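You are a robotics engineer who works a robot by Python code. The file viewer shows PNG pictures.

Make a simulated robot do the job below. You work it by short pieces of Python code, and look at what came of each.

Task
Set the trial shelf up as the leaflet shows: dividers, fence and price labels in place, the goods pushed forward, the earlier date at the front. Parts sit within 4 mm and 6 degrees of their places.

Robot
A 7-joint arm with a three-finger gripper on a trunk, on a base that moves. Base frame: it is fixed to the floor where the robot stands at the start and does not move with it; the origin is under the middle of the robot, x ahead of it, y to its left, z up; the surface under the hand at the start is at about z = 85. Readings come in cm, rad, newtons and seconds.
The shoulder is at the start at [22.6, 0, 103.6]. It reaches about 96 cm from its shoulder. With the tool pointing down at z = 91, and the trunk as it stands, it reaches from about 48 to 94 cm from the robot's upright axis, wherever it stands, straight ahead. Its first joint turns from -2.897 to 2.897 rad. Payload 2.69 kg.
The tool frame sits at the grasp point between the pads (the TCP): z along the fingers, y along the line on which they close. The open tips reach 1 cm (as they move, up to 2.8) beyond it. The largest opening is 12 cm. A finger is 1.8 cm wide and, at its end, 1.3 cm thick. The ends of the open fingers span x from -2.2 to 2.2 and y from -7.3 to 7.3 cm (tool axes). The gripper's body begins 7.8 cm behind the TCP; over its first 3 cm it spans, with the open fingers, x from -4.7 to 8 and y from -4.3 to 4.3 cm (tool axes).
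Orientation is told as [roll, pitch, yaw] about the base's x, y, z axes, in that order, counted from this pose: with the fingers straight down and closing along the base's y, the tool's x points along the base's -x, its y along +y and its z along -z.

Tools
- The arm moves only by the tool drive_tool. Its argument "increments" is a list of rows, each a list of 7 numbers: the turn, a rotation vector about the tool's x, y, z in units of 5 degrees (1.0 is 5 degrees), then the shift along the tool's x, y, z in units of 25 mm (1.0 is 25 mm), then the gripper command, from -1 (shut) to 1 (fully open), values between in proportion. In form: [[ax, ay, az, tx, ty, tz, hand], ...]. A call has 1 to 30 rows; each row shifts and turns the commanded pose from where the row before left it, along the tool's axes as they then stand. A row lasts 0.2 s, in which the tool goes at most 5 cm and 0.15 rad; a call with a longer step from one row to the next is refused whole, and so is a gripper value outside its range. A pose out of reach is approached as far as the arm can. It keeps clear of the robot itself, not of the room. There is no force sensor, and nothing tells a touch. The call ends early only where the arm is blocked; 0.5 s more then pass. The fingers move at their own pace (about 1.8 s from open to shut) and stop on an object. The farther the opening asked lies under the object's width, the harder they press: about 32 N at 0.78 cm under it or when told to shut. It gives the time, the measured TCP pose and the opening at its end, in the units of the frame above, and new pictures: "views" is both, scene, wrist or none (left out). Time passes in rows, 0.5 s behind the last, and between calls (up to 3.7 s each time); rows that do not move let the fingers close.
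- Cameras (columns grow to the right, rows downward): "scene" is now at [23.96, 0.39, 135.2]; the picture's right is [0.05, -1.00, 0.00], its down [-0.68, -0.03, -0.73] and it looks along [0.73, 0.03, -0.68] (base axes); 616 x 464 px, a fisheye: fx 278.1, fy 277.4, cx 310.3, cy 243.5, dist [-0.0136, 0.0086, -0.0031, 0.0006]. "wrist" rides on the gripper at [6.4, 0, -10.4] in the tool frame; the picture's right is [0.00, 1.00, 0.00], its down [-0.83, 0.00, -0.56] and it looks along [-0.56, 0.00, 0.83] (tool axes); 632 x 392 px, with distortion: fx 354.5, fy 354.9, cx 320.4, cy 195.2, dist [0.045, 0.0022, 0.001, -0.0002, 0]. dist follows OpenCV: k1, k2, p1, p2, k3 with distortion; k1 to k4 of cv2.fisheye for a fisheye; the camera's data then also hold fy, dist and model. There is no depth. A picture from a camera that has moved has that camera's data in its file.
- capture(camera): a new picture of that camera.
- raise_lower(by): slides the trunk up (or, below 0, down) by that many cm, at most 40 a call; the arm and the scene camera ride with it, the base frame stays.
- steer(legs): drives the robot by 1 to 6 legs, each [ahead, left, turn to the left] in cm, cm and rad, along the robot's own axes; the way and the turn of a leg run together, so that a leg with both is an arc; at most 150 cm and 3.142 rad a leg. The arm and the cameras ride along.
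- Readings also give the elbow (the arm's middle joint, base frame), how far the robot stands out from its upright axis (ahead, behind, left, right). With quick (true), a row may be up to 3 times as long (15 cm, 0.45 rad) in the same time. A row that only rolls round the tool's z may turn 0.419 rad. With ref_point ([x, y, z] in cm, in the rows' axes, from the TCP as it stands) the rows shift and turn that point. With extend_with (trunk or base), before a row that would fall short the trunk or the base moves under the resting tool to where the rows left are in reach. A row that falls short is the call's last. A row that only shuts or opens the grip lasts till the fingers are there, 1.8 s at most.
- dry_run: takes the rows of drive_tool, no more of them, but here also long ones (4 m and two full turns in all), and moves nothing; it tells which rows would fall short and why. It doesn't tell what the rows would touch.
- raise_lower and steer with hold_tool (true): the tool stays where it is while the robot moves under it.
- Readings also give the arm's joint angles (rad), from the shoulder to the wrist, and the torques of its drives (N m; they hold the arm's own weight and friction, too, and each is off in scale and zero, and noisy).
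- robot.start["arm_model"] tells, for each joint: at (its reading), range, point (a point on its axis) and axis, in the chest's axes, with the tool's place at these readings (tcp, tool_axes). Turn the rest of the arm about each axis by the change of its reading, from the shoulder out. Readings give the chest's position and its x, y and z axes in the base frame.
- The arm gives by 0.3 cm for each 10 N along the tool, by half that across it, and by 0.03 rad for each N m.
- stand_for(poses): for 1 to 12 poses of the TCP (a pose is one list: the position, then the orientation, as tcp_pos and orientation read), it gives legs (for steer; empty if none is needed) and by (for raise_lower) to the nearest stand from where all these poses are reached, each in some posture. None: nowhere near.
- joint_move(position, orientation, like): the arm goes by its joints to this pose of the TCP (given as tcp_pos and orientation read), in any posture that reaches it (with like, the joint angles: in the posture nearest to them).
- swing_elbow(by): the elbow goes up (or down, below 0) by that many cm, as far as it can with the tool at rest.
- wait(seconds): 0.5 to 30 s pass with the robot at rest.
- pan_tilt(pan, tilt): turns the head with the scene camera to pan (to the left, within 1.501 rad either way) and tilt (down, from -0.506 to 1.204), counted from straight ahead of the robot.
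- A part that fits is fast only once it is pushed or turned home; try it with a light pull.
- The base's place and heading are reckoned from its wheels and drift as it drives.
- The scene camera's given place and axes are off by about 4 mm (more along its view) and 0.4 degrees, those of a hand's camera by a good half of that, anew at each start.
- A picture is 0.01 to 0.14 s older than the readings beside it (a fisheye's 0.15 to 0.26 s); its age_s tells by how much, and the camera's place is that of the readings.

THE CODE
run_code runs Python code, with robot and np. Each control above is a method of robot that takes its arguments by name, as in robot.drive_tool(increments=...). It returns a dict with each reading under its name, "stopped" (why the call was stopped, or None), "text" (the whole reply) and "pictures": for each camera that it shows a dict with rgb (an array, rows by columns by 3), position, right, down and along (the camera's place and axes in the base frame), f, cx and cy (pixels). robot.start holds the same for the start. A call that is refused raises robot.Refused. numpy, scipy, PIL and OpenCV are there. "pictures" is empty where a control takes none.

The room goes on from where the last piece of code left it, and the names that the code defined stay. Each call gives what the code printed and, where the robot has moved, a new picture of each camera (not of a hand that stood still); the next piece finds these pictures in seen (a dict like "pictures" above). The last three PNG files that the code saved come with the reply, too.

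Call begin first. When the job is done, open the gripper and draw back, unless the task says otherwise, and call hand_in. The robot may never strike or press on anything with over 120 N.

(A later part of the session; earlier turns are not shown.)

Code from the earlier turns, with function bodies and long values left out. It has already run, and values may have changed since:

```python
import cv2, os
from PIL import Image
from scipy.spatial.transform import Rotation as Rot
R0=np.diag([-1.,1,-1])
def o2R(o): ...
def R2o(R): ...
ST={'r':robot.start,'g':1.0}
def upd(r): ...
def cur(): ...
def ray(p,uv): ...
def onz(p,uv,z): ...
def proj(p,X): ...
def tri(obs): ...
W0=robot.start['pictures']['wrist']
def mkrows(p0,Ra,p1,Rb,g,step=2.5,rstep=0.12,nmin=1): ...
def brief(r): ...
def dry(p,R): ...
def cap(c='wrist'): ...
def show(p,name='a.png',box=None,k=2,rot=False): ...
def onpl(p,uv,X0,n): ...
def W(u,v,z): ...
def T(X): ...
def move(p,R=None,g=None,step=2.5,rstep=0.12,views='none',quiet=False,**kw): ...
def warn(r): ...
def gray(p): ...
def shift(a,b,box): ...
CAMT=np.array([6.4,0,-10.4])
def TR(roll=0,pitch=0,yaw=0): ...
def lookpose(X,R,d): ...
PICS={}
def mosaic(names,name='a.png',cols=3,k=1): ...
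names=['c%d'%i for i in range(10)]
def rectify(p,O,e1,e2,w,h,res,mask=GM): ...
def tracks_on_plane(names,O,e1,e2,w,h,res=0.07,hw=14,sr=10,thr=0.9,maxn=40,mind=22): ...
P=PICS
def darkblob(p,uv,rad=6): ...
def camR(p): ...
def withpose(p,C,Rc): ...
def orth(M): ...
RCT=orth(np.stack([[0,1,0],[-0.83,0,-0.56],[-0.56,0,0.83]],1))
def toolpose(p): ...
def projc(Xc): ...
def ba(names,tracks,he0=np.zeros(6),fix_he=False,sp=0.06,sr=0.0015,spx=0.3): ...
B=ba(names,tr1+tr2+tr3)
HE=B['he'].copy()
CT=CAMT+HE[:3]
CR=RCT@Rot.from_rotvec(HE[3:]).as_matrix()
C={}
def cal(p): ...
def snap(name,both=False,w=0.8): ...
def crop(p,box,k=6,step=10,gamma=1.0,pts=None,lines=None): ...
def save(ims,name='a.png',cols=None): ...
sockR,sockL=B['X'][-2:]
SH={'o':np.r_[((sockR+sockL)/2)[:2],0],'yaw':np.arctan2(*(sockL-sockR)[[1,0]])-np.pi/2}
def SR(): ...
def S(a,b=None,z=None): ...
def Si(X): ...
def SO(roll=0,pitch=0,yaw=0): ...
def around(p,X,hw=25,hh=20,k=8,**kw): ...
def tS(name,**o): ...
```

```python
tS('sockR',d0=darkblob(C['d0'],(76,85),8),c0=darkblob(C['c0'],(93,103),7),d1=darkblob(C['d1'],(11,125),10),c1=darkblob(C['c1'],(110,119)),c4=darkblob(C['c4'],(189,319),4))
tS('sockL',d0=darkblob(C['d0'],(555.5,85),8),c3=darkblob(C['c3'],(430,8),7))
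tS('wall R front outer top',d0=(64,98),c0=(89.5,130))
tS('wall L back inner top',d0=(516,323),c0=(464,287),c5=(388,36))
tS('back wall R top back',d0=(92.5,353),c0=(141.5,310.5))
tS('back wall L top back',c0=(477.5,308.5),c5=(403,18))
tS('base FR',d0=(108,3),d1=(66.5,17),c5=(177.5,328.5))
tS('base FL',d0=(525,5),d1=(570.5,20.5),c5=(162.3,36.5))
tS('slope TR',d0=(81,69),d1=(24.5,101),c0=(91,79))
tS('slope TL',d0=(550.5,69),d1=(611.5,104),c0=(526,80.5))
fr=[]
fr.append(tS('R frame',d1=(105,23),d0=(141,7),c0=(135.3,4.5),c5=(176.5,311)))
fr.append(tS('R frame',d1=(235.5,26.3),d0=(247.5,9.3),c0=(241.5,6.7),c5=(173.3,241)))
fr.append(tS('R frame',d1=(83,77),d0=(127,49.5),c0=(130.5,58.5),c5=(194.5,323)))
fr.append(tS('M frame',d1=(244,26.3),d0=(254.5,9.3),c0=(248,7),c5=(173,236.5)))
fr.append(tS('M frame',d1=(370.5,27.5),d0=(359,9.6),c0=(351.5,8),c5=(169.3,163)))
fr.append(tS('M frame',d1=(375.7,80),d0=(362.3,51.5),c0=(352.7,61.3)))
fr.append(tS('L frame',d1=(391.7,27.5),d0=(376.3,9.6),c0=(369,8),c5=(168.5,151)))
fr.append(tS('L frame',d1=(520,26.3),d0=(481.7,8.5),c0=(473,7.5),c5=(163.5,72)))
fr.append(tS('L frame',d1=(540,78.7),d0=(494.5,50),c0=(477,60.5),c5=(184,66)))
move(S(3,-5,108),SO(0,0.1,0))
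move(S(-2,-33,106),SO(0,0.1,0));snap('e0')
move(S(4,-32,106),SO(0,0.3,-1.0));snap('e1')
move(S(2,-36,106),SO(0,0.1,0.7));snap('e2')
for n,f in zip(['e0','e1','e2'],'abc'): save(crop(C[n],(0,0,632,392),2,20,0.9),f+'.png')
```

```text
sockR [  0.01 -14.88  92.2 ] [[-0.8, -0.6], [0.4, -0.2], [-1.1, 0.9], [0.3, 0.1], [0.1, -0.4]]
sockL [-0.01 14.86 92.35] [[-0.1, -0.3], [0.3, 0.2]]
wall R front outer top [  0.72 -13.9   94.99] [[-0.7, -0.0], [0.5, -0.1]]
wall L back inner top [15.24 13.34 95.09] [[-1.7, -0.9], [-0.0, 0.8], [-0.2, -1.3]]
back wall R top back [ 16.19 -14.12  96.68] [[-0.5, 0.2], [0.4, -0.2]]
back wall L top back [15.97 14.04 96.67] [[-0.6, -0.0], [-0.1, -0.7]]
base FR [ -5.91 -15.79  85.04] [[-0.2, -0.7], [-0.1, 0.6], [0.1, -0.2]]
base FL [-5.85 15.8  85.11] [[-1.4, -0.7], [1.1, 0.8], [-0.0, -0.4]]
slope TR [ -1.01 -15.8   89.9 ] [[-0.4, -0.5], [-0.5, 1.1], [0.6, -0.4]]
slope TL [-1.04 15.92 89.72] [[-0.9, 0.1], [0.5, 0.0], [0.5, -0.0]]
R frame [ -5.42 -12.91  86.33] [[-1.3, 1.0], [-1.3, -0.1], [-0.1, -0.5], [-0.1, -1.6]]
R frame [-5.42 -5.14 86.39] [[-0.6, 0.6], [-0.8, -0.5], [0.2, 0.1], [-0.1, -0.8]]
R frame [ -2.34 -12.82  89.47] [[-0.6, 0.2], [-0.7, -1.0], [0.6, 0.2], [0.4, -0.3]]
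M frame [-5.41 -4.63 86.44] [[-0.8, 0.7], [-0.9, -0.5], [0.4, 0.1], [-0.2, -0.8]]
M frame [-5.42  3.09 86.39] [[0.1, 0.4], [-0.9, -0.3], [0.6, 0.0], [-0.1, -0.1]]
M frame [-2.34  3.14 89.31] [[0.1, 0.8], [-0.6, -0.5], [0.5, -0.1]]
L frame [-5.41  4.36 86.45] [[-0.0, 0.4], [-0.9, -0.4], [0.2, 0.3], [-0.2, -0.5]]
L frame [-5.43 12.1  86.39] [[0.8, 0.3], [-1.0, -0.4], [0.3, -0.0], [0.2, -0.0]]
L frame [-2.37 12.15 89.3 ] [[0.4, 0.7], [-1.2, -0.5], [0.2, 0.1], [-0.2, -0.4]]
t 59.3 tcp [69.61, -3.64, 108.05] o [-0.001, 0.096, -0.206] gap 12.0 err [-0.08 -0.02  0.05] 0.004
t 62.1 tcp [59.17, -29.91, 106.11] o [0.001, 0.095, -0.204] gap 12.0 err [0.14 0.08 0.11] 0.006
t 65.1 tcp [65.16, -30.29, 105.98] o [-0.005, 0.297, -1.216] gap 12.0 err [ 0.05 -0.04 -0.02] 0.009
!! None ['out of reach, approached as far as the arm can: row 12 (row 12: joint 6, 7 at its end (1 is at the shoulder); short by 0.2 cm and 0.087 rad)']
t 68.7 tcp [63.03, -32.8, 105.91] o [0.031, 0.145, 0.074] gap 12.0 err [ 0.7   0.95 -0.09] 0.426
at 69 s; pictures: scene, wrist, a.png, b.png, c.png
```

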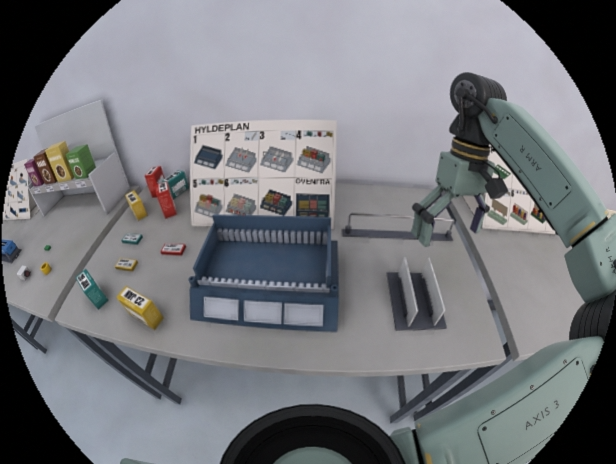

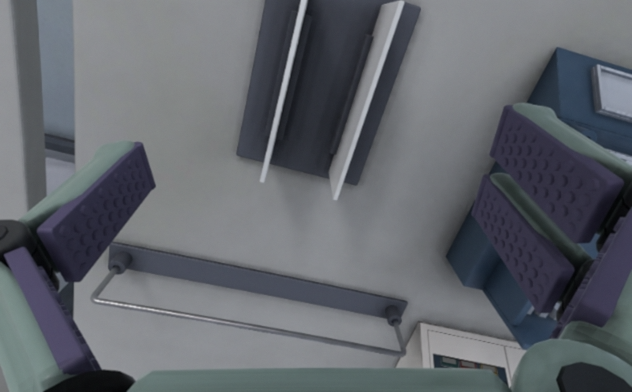

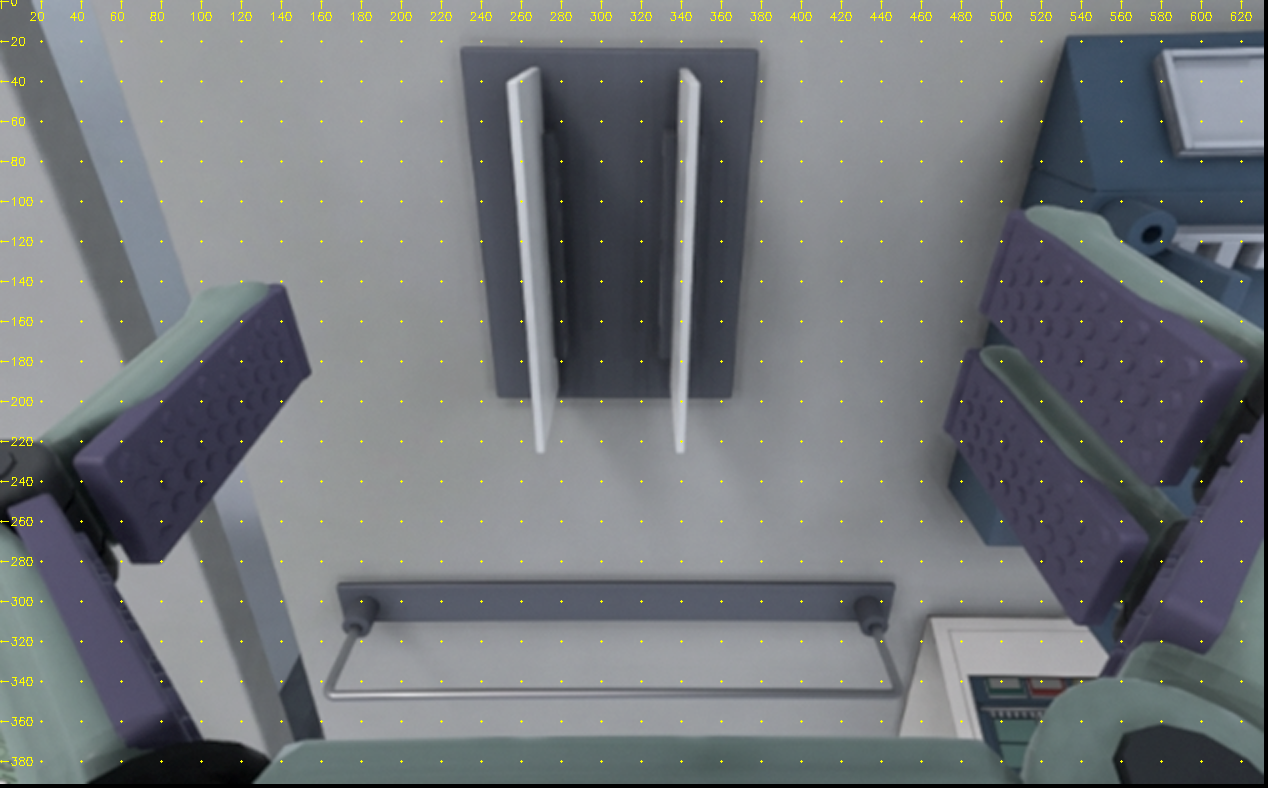

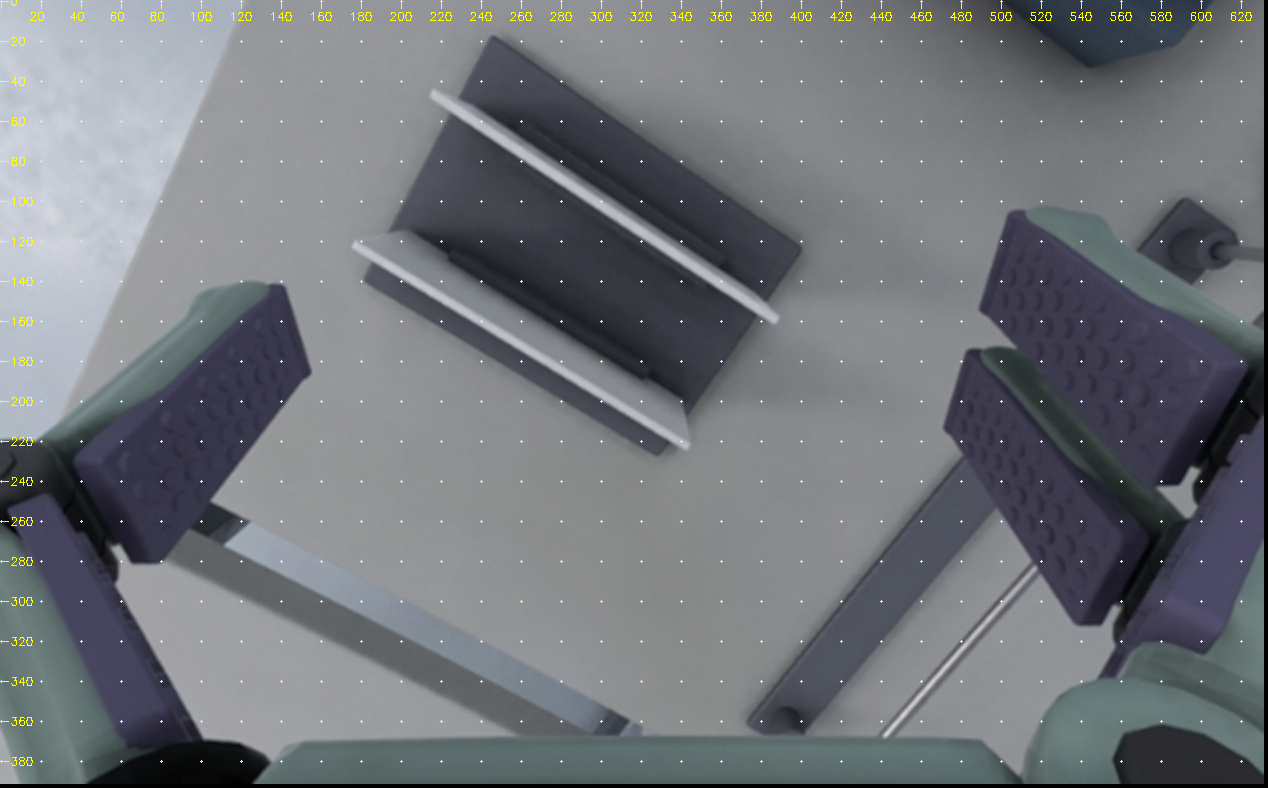

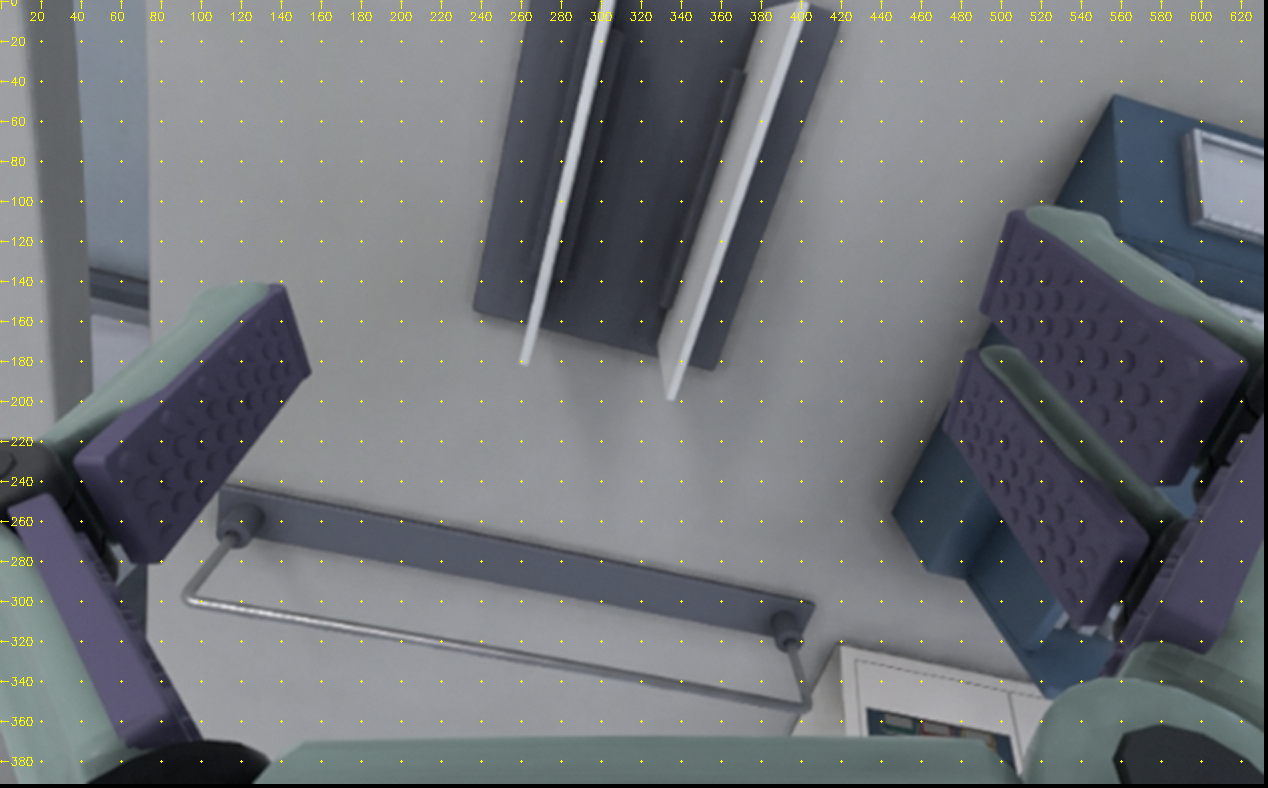

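```python
print(ST['r']['joint angles'])
dLf=tS('div L top front',e0=(346.5,40),e1=(215,45.7),e2=(401.5,2))
dLb=tS('div L top back',e0=(339.3,225.5),e1=(388,159.5),e2=(335,199.5))
dRf=tS('div R top front',e0=(255.5,39.5),e1=(176,121.3))
dRb=tS('div R top back',e0=(269.5,225.5),e1=(344,222.5),e2=(261.3,182))
tS('div R bottom front',e0=(267,32.7),e1=(204,113))
tS('rack FL',e0=(378,23.5),e1=(245.5,17))
tS('rack BL',e0=(365,198),e1=(400.5,123.5),e2=(356.5,184.5))
tS('fence holder FL',e0=(446.5,290.5),e1=(592,98.5),e2=(407,302))
tS('fence holder FR',e0=(168,290.5),e1=(373,360),e2=(110,241))
tS('fence sock L',e0=(437.5,314),e1=(607,125.5),e2=(394.5,320))
tS('fence top L',e0=(449,345.5),e2=(403.5,353.5))
tS('fence top R',e0=(162.5,347),e2=(91.5,299))
print(np.linalg.norm(dLf-dLb),np.linalg.norm(dRf-dRb))
save([around(C[n],S(X),14,14,k=10) for X in (dLf,dLb,dRf,dRb) for n in ['e0','e1','e2']],'a.png',6)
```

```text
[1.428, 1.922, -1.203, 1.693, -1.108, 2.011, -3.009]
div L top front [ -4.97 -31.03  91.28] [[0.3, 1.1], [0.5, 0.1], [0.0, -1.9]]
div L top back [  9.57 -31.01  91.36] [[0.6, 0.3], [-0.1, 0.3], [-0.3, -0.5]]
div R top front [ -5.01 -37.08  91.23] [[0.0, -0.0], [-0.0, 0.0]]
div R top back [  9.65 -37.03  91.25] [[0.6, 0.1], [0.0, 0.6], [-0.0, -0.5]]
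div R bottom front [ -5.03 -36.99  84.89] [[1.6, -0.5], [-0.4, 1.6]]
rack FL [ -5.71 -28.09  84.89] [[0.2, -0.1], [-0.0, 0.2]]
rack BL [ 10.27 -28.07  85.13] [[0.3, 0.1], [0.0, 0.3], [0.0, -0.3]]
fence holder FL [ 23.21 -17.38  84.68] [[0.5, 0.8], [0.3, 0.4], [-0.2, -1.2]]
fence holder FR [ 23.33 -50.78  84.49] [[0.5, 0.0], [0.1, 0.9], [0.2, -0.7]]
fence sock L [ 24.   -19.28  87.44] [[-0.5, -0.2], [0.3, -0.2], [0.3, 0.2]]
fence top L [ 24.7  -18.98  91.12] [[0.3, 0.4], [-0.2, -0.4]]
fence top R [ 24.56 -48.99  91.39] [[0.1, 0.1], [-0.1, -0.1]]
14.53837803185047 14.666020102938301
at 69 s; pictures: a.png
```

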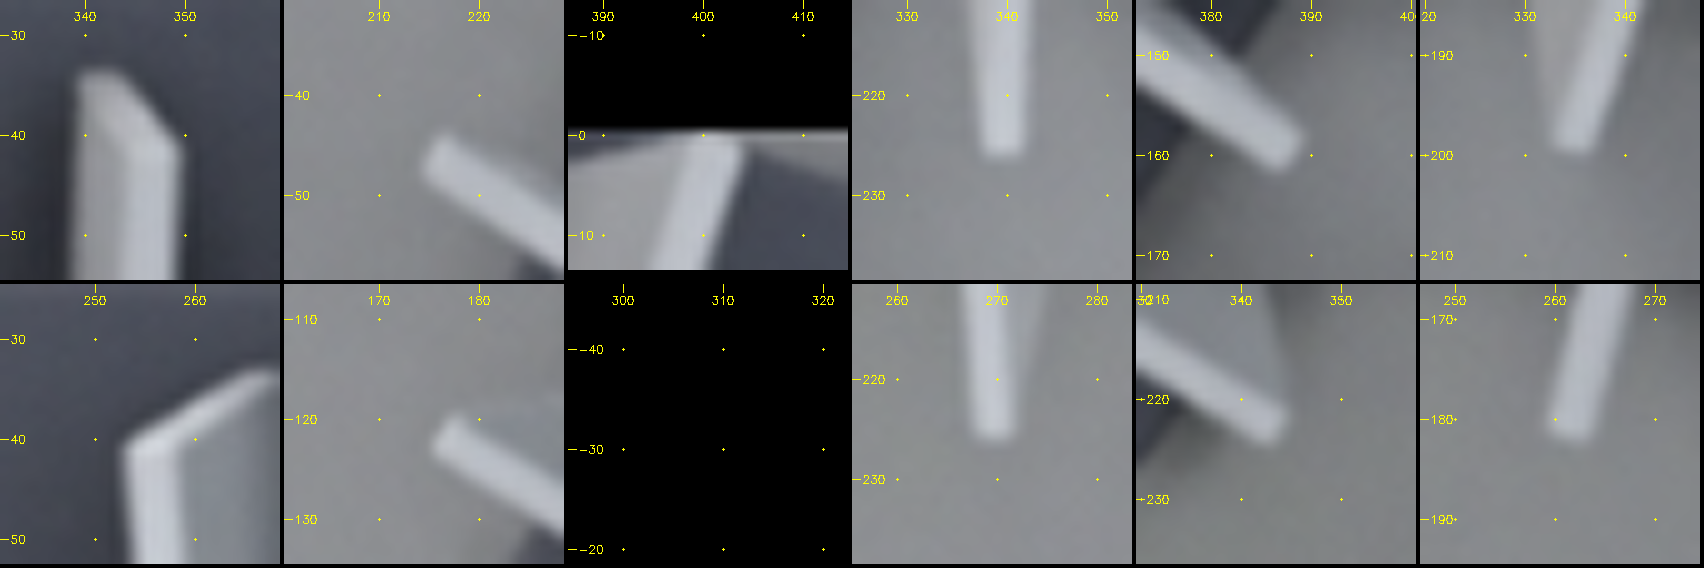

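```python
move(S(2.3,-31.0,104),SO())
def grip(gap=None,g=None,n=1):
    if g is None: g=gap/6-1
    ST['g']=float(g)
    r=upd(robot.drive_tool(increments=[[0,0,0,0,0,0,float(g)]]*n));warn(r)
    print('gap',r['finger_gap'],'tcp',Si(r['tcp_pos']));return r
for gp in (7,5,3,1.5,0):
    grip(gp);snap('g%g'%gp,w=0.5)
save([crop(C['g%g'%gp],(140,60,500,392),2,20,0.8) for gp in (7,5,3,1.5,0)],'a.png',3)
```

```text
t 70.5 tcp [63.66, -28.83, 103.88] o [-0.005, -0.002, -0.208] gap 12.0 err [ 0.01  0.09 -0.12] 0.005
gap 6.95 tcp [  2.26 -30.93 103.89]
gap 5.02 tcp [  2.26 -30.93 103.89]
gap 3.01 tcp [  2.26 -30.93 103.89]
gap 1.56 tcp [  2.26 -30.93 103.89]
gap 0.0 tcp [  2.26 -30.93 103.89]
at 77 s; pictures: scene, wrist
```

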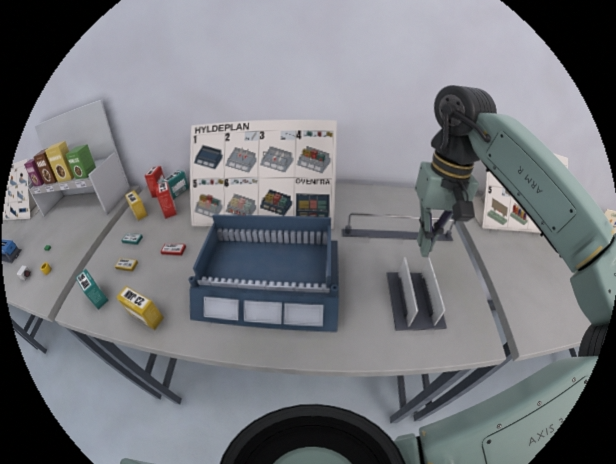

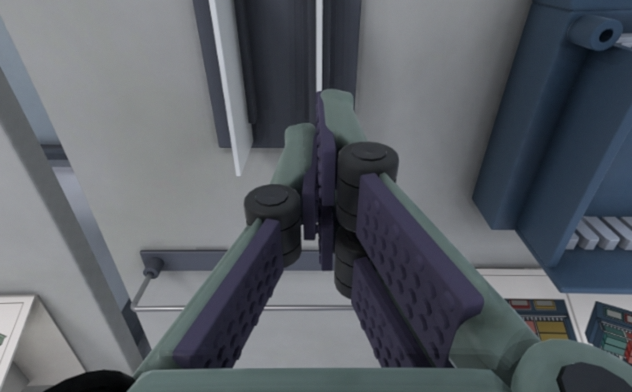

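View /workdir/runs/start0/a.png

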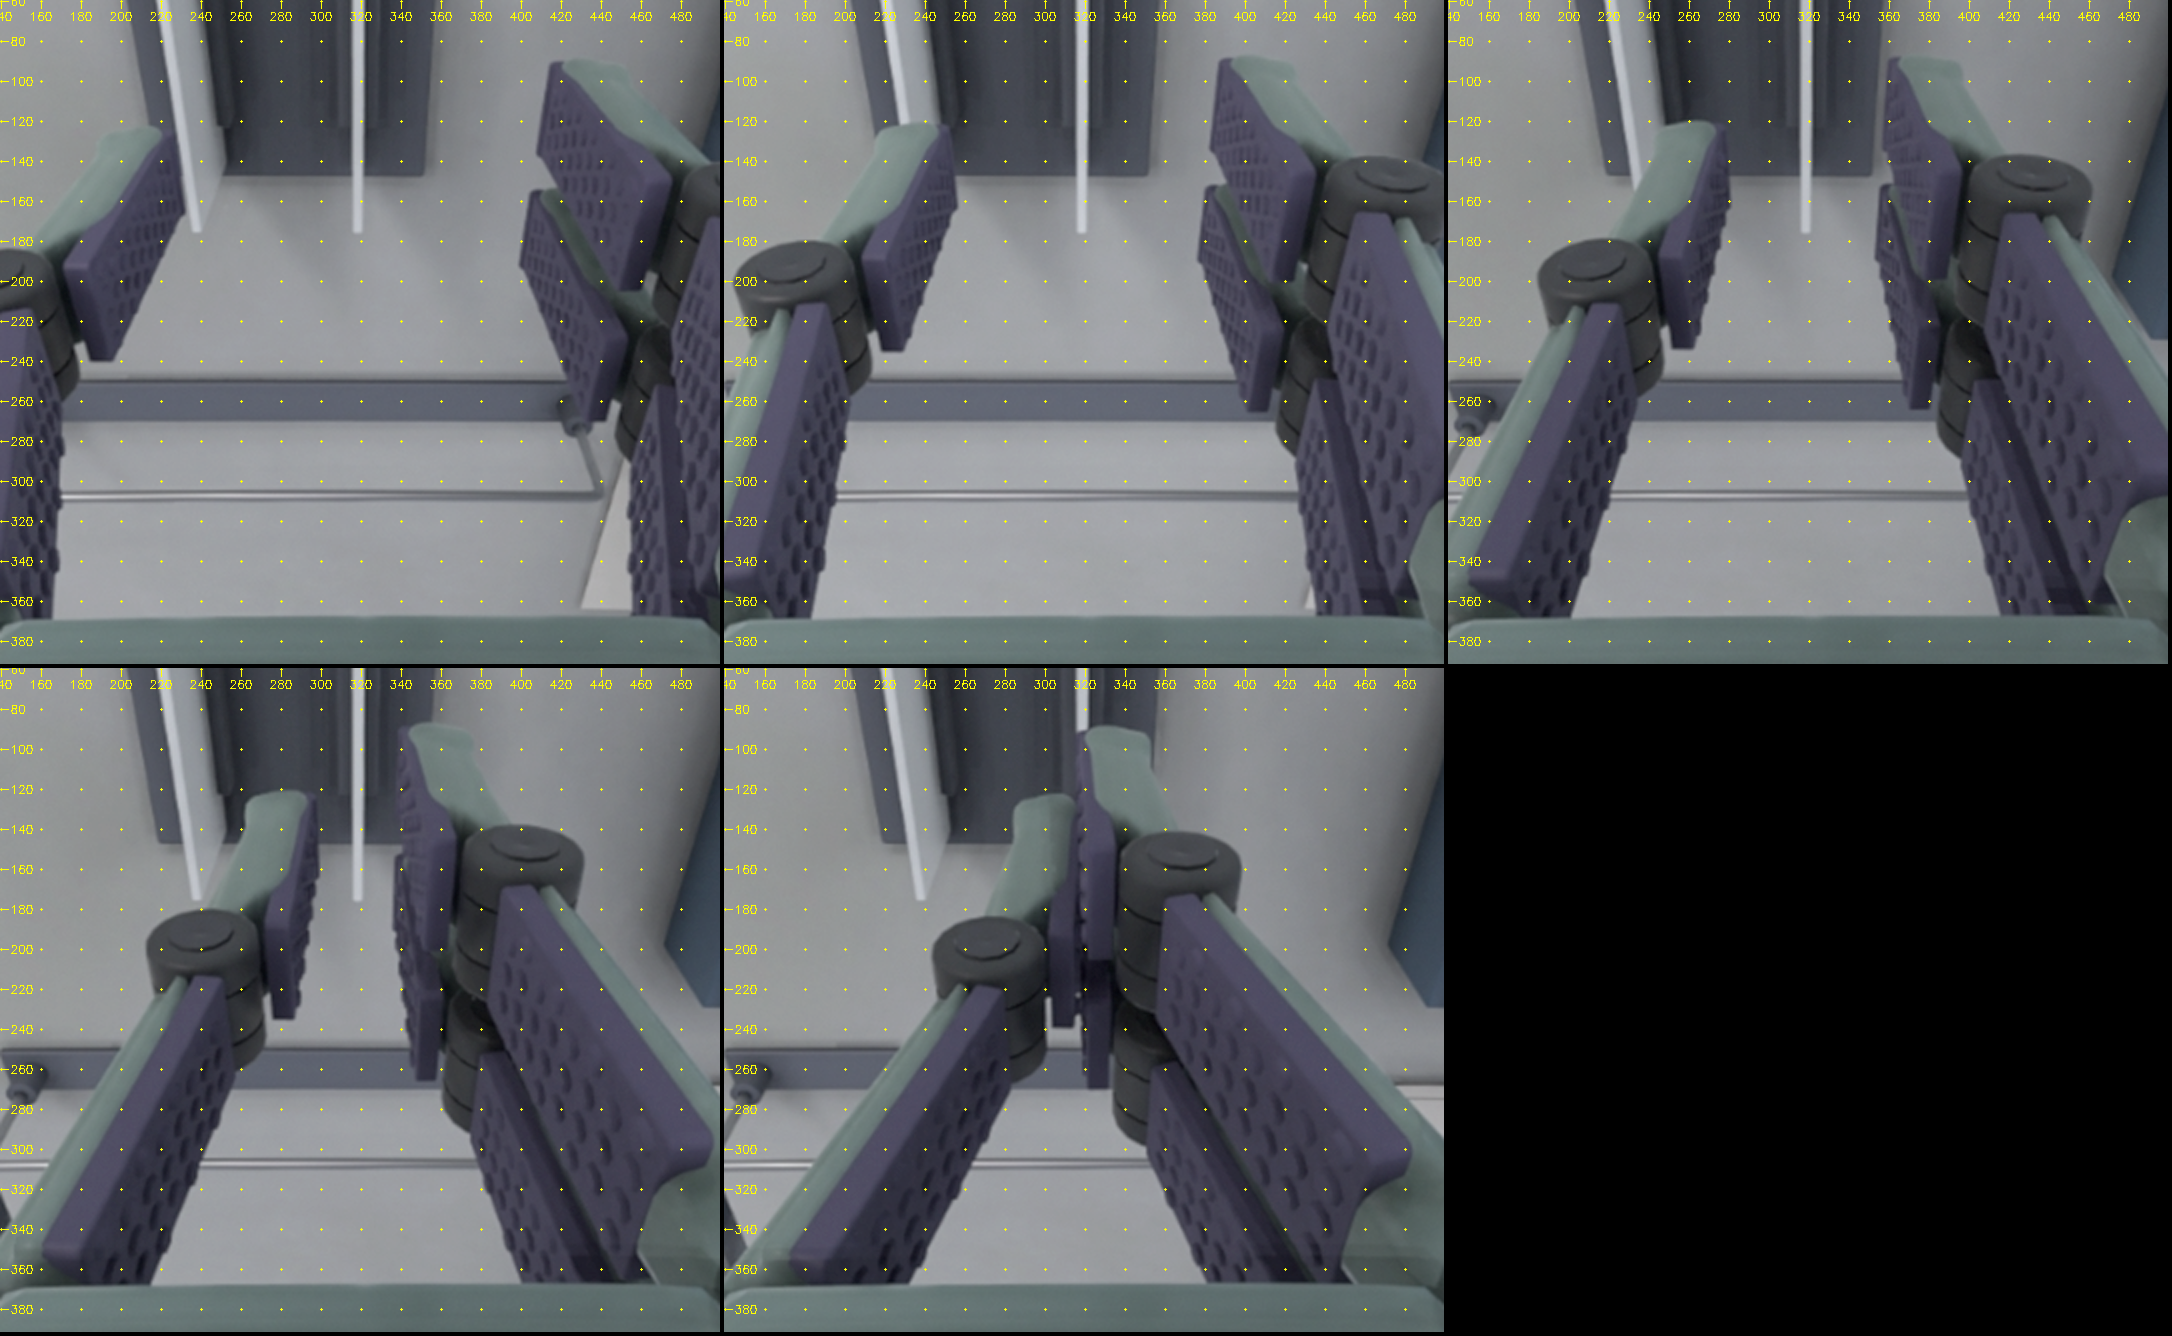

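```python
TC=withpose(W0,CT,CR)   # camera in tool frame
def tpl(uv,ax,val):
    d=ray(TC,uv)[0];return CT+d*(val-CT[ax])/d[ax]
for gp,a,b,c,d in [(12,(141,141),(507,104),(155,186),(80,281)),(7,(226,126),(414,90),(232,166),(197,240)),(5,(251,122),(387,88),(256,163),(230,235)),(3,(277,122),(359,88),(281,163),(263,233)),(1.5,(296,124),(340,89),(298,164),(287,235)),(0,(317,126),(317,91),(317,166),(315,240))]:
    print(gp,tpl(a,0,0.9),tpl(b,0,2.2),tpl(c,0,-0.9),tpl(d,0,-0.9))
grip(2.5)
```

```text
12 [ 0.9  -6.1   1.07] [2.2  6.33 1.25] [-0.9  -6.05  0.99] [-0.9  -6.2  -3.65]
7 [ 0.9  -3.47  2.44] [2.2  3.59 2.77] [-0.9  -3.51  2.54] [-0.9  -3.64 -2.06]
5 [ 0.9  -2.59  2.85] [2.2  2.63 3.02] [-0.9  -2.56  2.81] [-0.9  -2.69 -1.83]
3 [ 0.9  -1.57  2.87] [2.2  1.58 3.01] [-0.9  -1.51  2.81] [-0.9  -1.68 -1.73]
1.5 [ 0.9  -0.81  2.68] [2.2  0.86 2.89] [-0.9  -0.79  2.73] [-0.9  -0.92 -1.83]
0 [0.9  0.   2.49] [2.2  0.   2.64] [-0.9   0.    2.57] [-0.9  -0.04 -2.06]
gap 2.46 tcp [  2.26 -30.93 103.89]
at 78 s; pictures: scene, wrist
```

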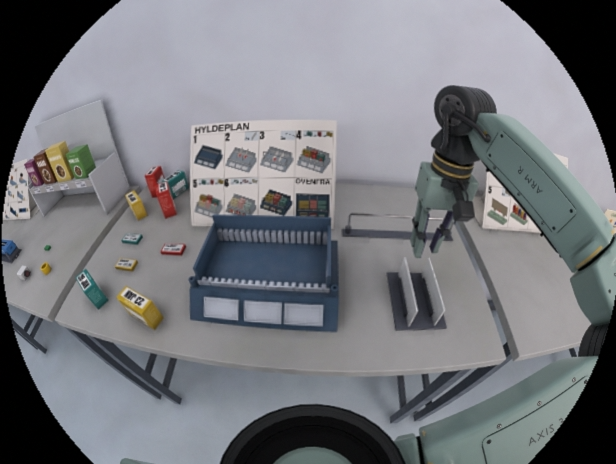

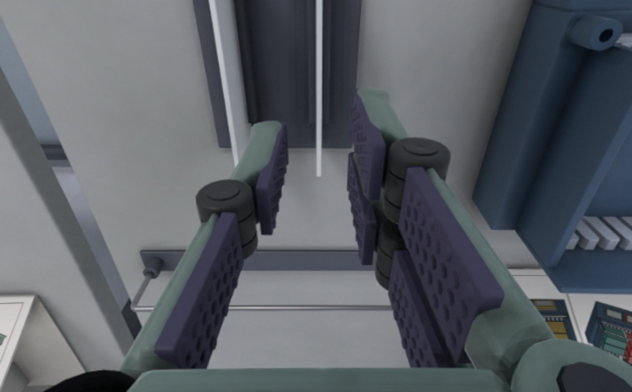

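```python
move(S(-0.5,-31.02,96),SO(),step=1.5);snap('t')
print(ST['r']['joint angles'])
def boxlines(c,R,d):
    c=np.array(c,float);h=np.array(d)/2
    v=lambda i,j,k:c+R@(h*[i,j,k])
    L=[np.array([v(-1,-1,k),v(1,-1,k),v(1,1,k),v(-1,1,k),v(-1,-1,k)]) for k in (-1,1)]
    return L+[np.array([v(i,j,-1),v(i,j,1)]) for i in (-1,1) for j in (-1,1)]
save(crop(C['t'],(200,0,440,392),4,20,0.9,lines=boxlines(S(2.3,-31.02,88.25),SR(),(14.6,0.3,6.0))))
dry(S(-0.5,-31.02,90.8),SO())
```

```text
t 79.1 tcp [60.82, -28.5, 96.02] o [-0.003, -0.002, -0.207] gap 2.46 err [-0.09 -0.14  0.02] 0.004
[1.6, 1.805, -1.255, 2.091, -1.213, 1.717, -2.588]
every row is in reach
at 80 s; pictures: scene, wrist, a.png
```

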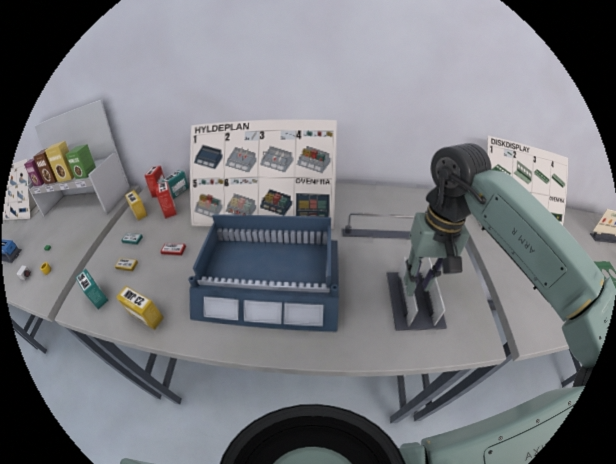

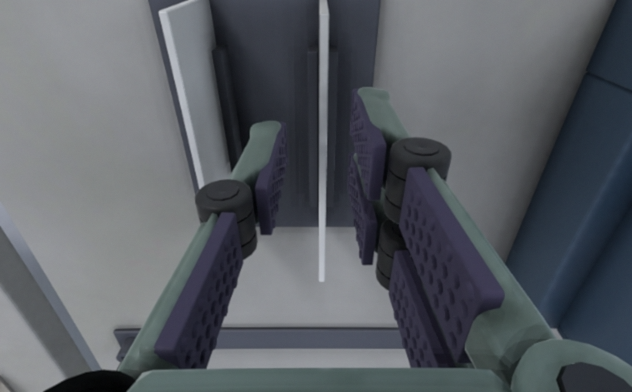

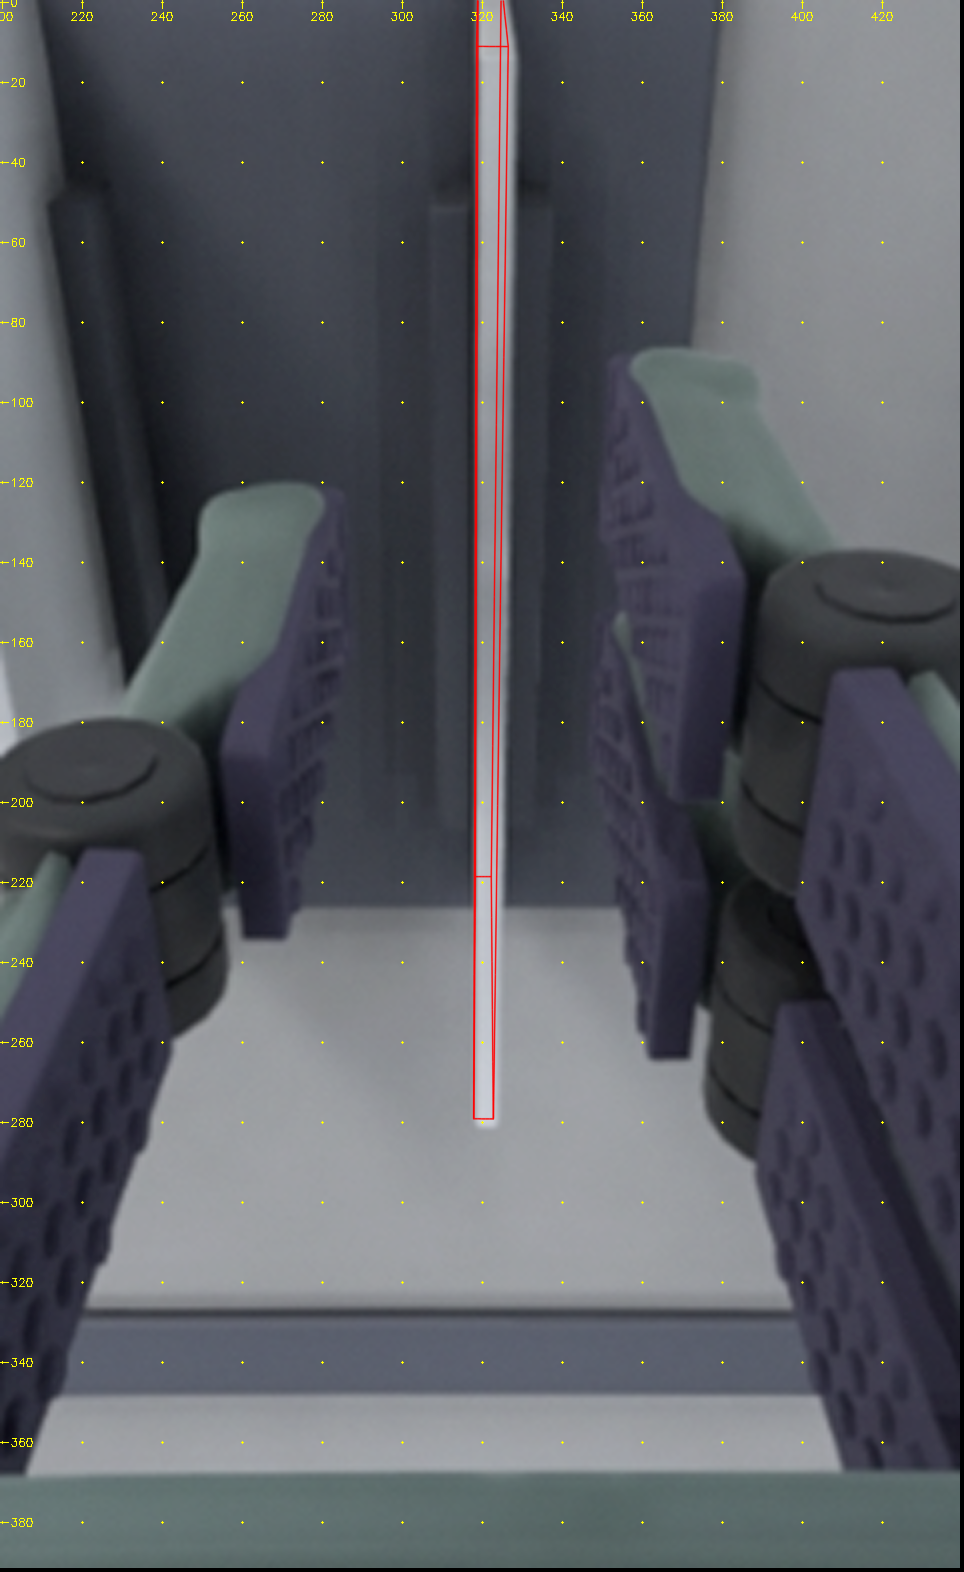

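```python
def snap(name='t',both=False,w=0.8):
    r=upd(robot.wait(seconds=w))
    p=cap('wrist');p['tcp']=np.array(r['tcp_pos']);p['R']=o2R(r['orientation']);p['gap']=r['finger_gap']
    PICS[name]=p;C[name]=cal(p);t,R=toolpose(p);C[name]['T']=(t,R);ST['fused']=(r['clock'],t,R)
    if both: PICS[name+'_s']=cap('scene');C[name+'_s']=PICS[name+'_s']
    return C[name]
def cur():
    r=ST['r']
    if 'fused' in ST and ST['fused'][0]==r['clock']: return ST['fused'][1].copy(),ST['fused'][2].copy()
    return np.array(r['tcp_pos'],float),o2R(r['orientation'])
def rel(d,rv=(0,0,0),about=None,**kw):
    p,R=cur();Q=Rot.from_rotvec(SR()@np.array(rv,float)).as_matrix()
    q=p if about is None else about+Q@(p-about)
    return move(q+SR()@np.array(d,float),Q@R,**kw)
def where():
    p,R=cur();print('S pos',Si(p),'rpy mrad',Rot.from_matrix(SR().T@R@R0.T).as_euler('xyz')*1000,'gap',ST['r']['finger_gap'],'tq',ST['r']['joint torques'])
move(S(-0.8,-30.98,90.8),SO(),step=1.0);p=snap('t');where()
save(crop(C['t'],(200,0,440,392),4,20,0.9,lines=boxlines(S(2.3,-31.0,88.25),SR(),(14.6,0.3,6.0))))
```

```text
t 81.5 tcp [60.54, -28.24, 90.85] o [0.002, 0.005, -0.208] gap 2.46 err [-0.08  0.02  0.05] 0.005
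S pos [ -0.87 -30.93  90.88] rpy mrad [ 0.72  4.07 -0.32] gap 2.46 tq [-0.45, 9.55, 9.95, -1.84, 0.02, 0.04, -0.06]
at 82 s; pictures: scene, wrist, a.png
```

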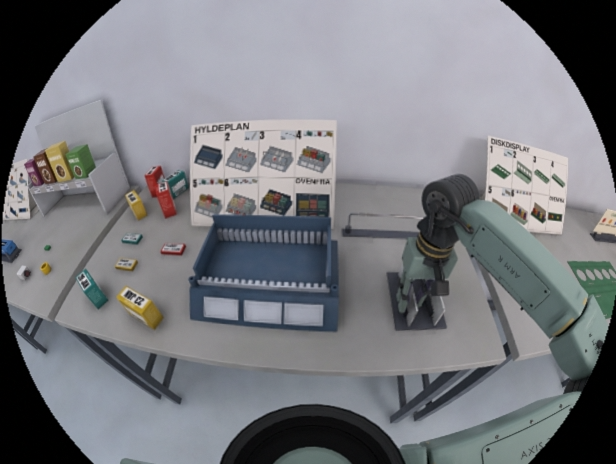

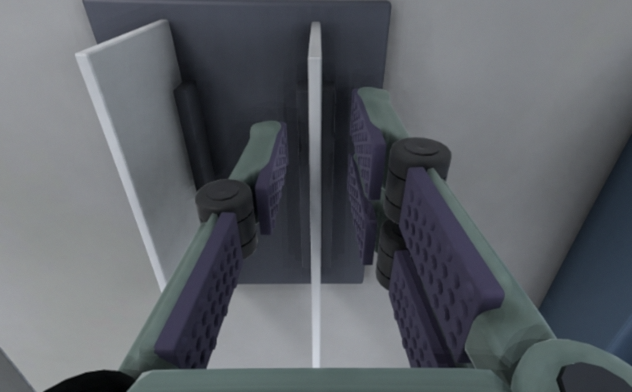

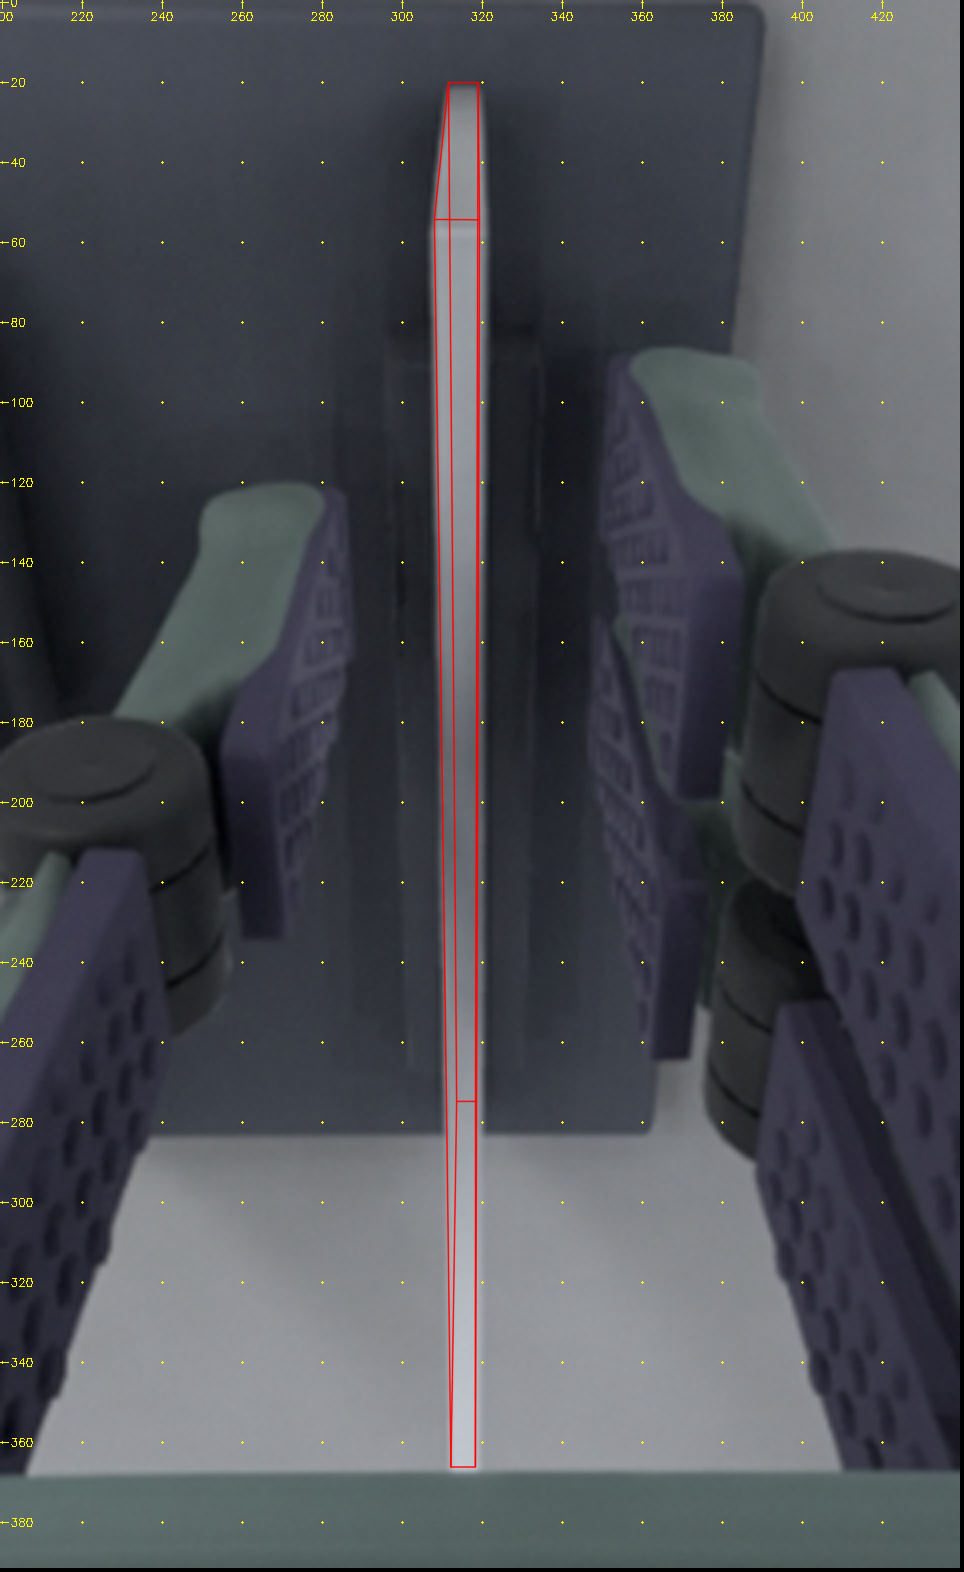

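```python
rel((0,-0.05,0),quiet=True)
grip(0.9);grip(0);snap('h0');where()
rel((0,0,3),step=0.6);rel((0,0,9),step=1.5);snap('h1',True);where()
save([crop(C[n],(270,0,370,392),4,20,0.9) for n in ('t','h0','h1')])
```

```text
gap 0.79 tcp [ -0.78 -31.16  90.76]
gap 0.34 tcp [ -0.78 -31.16  90.75]
S pos [ -0.78 -31.12  90.7 ] rpy mrad [ 0.39  4.56 -0.82] gap 0.34 tq [-0.36, 9.48, 10.05, -1.79, 0.0, 0.03, -0.07]
t 86.6 tcp [60.6, -28.36, 93.89] o [0.0, 0.005, -0.208] gap 0.34 err [-0.01  0.04  0.19] 0.001
t 88.2 tcp [60.63, -28.21, 102.92] o [0.0, 0.006, -0.208] gap 0.34 err [0.03 0.15 0.03] 0.001
S pos [ -0.81 -30.94 102.85] rpy mrad [ 0.17  4.77 -1.06] gap 0.34 tq [-0.32, 9.04, 9.58, -2.84, -0.03, 0.03, -0.07]
at 89 s; pictures: scene, wrist, a.png
```

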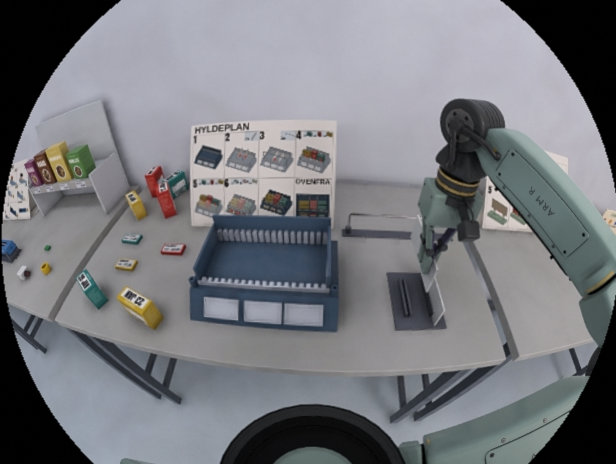

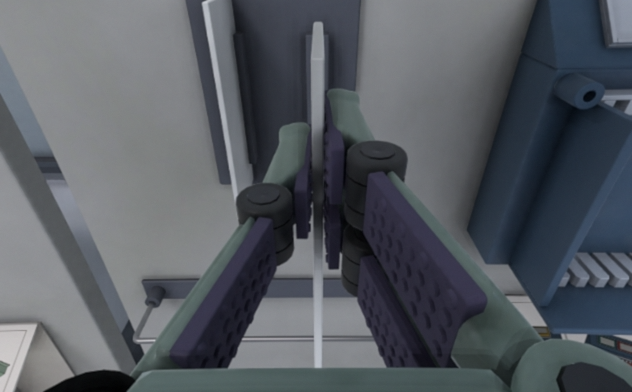

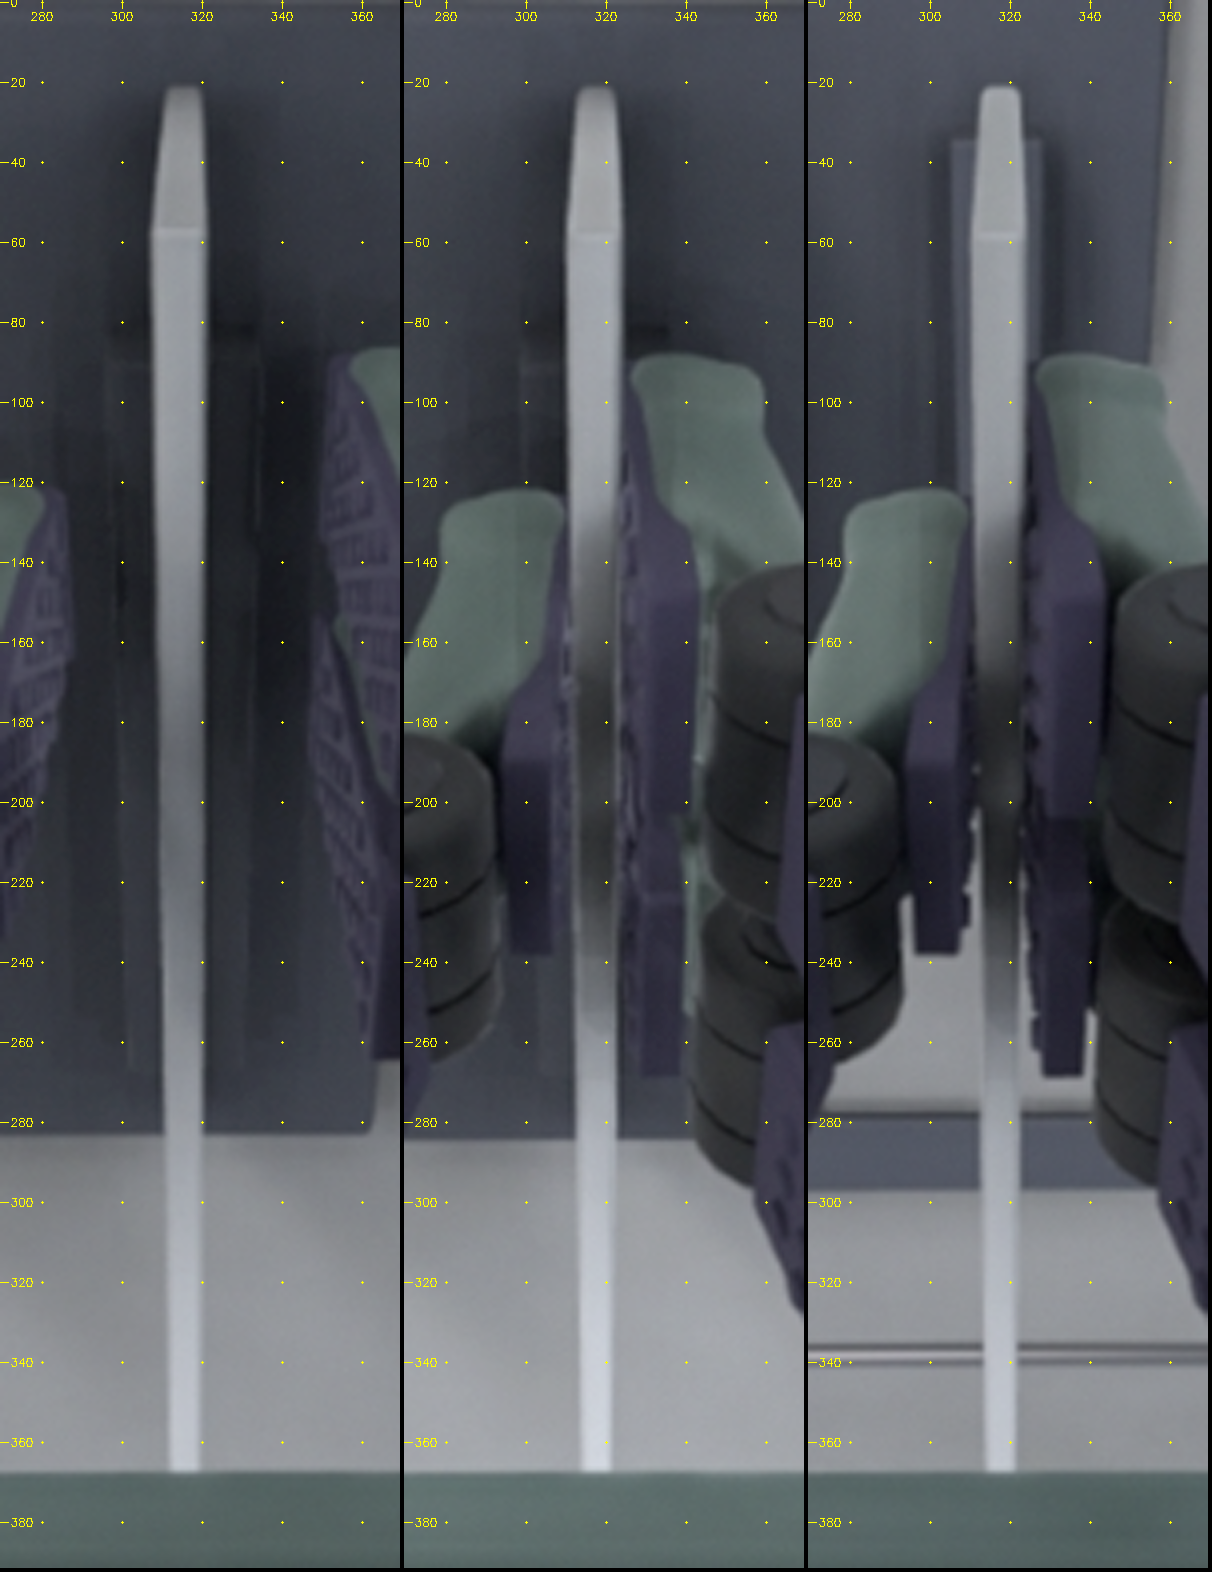

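```python
TB=13.5-0.75-1.5*np.arange(18)
def shelflines():
    L=[]
    L.append([(0.3,-13.9,91.2),(0.3,13.9,91.2)]);L.append([(0.6,-13.9,91.2),(0.6,13.9,91.2)])
    for c in TB:
        L.append([(0.6,c-0.34,91.2),(1.62,c-0.34,91.2),(1.62,c+0.34,91.2),(0.6,c+0.34,91.2)])
        L.append([(14.4,c-0.55,92.6),(14.4,c-0.55,90),(14.4,c+0.55,90),(14.4,c+0.55,92.6)])
    L.append([(15.4,-14.1,96.7),(16.0,-14.1,96.7),(16.0,14.1,96.7),(15.4,14.1,96.7),(15.4,-14.1,96.7)])
    for s in (-1,1):
        L.append([(15.4,s*13.35,95),(0.65,s*13.35,95),(0.65,s*13.95,95),(15.4,s*13.95,95)])
        th=np.linspace(0,2*np.pi,13)
        L.append([(0.35*np.cos(t),s*14.87+0.35*np.sin(t),92.26) for t in th])
    L.append([(-5.88,-15.82,85.05),(-5.88,15.82,85.05),(-1.03,15.82,89.85),(-1.03,-15.82,89.85),(-5.88,-15.82,85.05)])
    for c in FB: L.append([(-5.42,c-3.88,86.39),(-5.42,c+3.88,86.39),(-2.36,c+3.88,89.4),(-2.36,c-3.88,89.4),(-5.42,c-3.88,86.39)])
    return [S(l) for l in L]
FB=[8.25,-0.75,-9.0]
move(S(-0.8,-25,105),SO(0,0.004,0))
move(S(4.5,3.0,105),SO(0,0.004,0))
move(S(4.5,3.0,100),SO(0,0.004,0),step=1.0);snap('t');where()
save(crop(C['t'],(0,0,632,392),3,20,0.8,lines=shelflines()))
```

```text
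t 90.0 tcp [61.78, -22.37, 105.04] o [0.0, 0.005, -0.208] gap 0.34 err [-0.07  0.04  0.04] 0.001
t 92.8 tcp [72.75, 3.77, 105.02] o [0.0, 0.005, -0.209] gap 0.34 err [-0.05 -0.13  0.02] 0.002
t 94.3 tcp [72.78, 3.87, 100.01] o [0.0, 0.005, -0.208] gap 0.34 err [-0.02 -0.03  0.01] 0.001
S pos [  4.52   2.95 100.04] rpy mrad [-0.25  3.82 -1.11] gap 0.34 tq [-0.35, 9.6, 9.91, -2.97, -0.01, 0.03, -0.05]
at 95 s; pictures: scene, wrist, a.png
```

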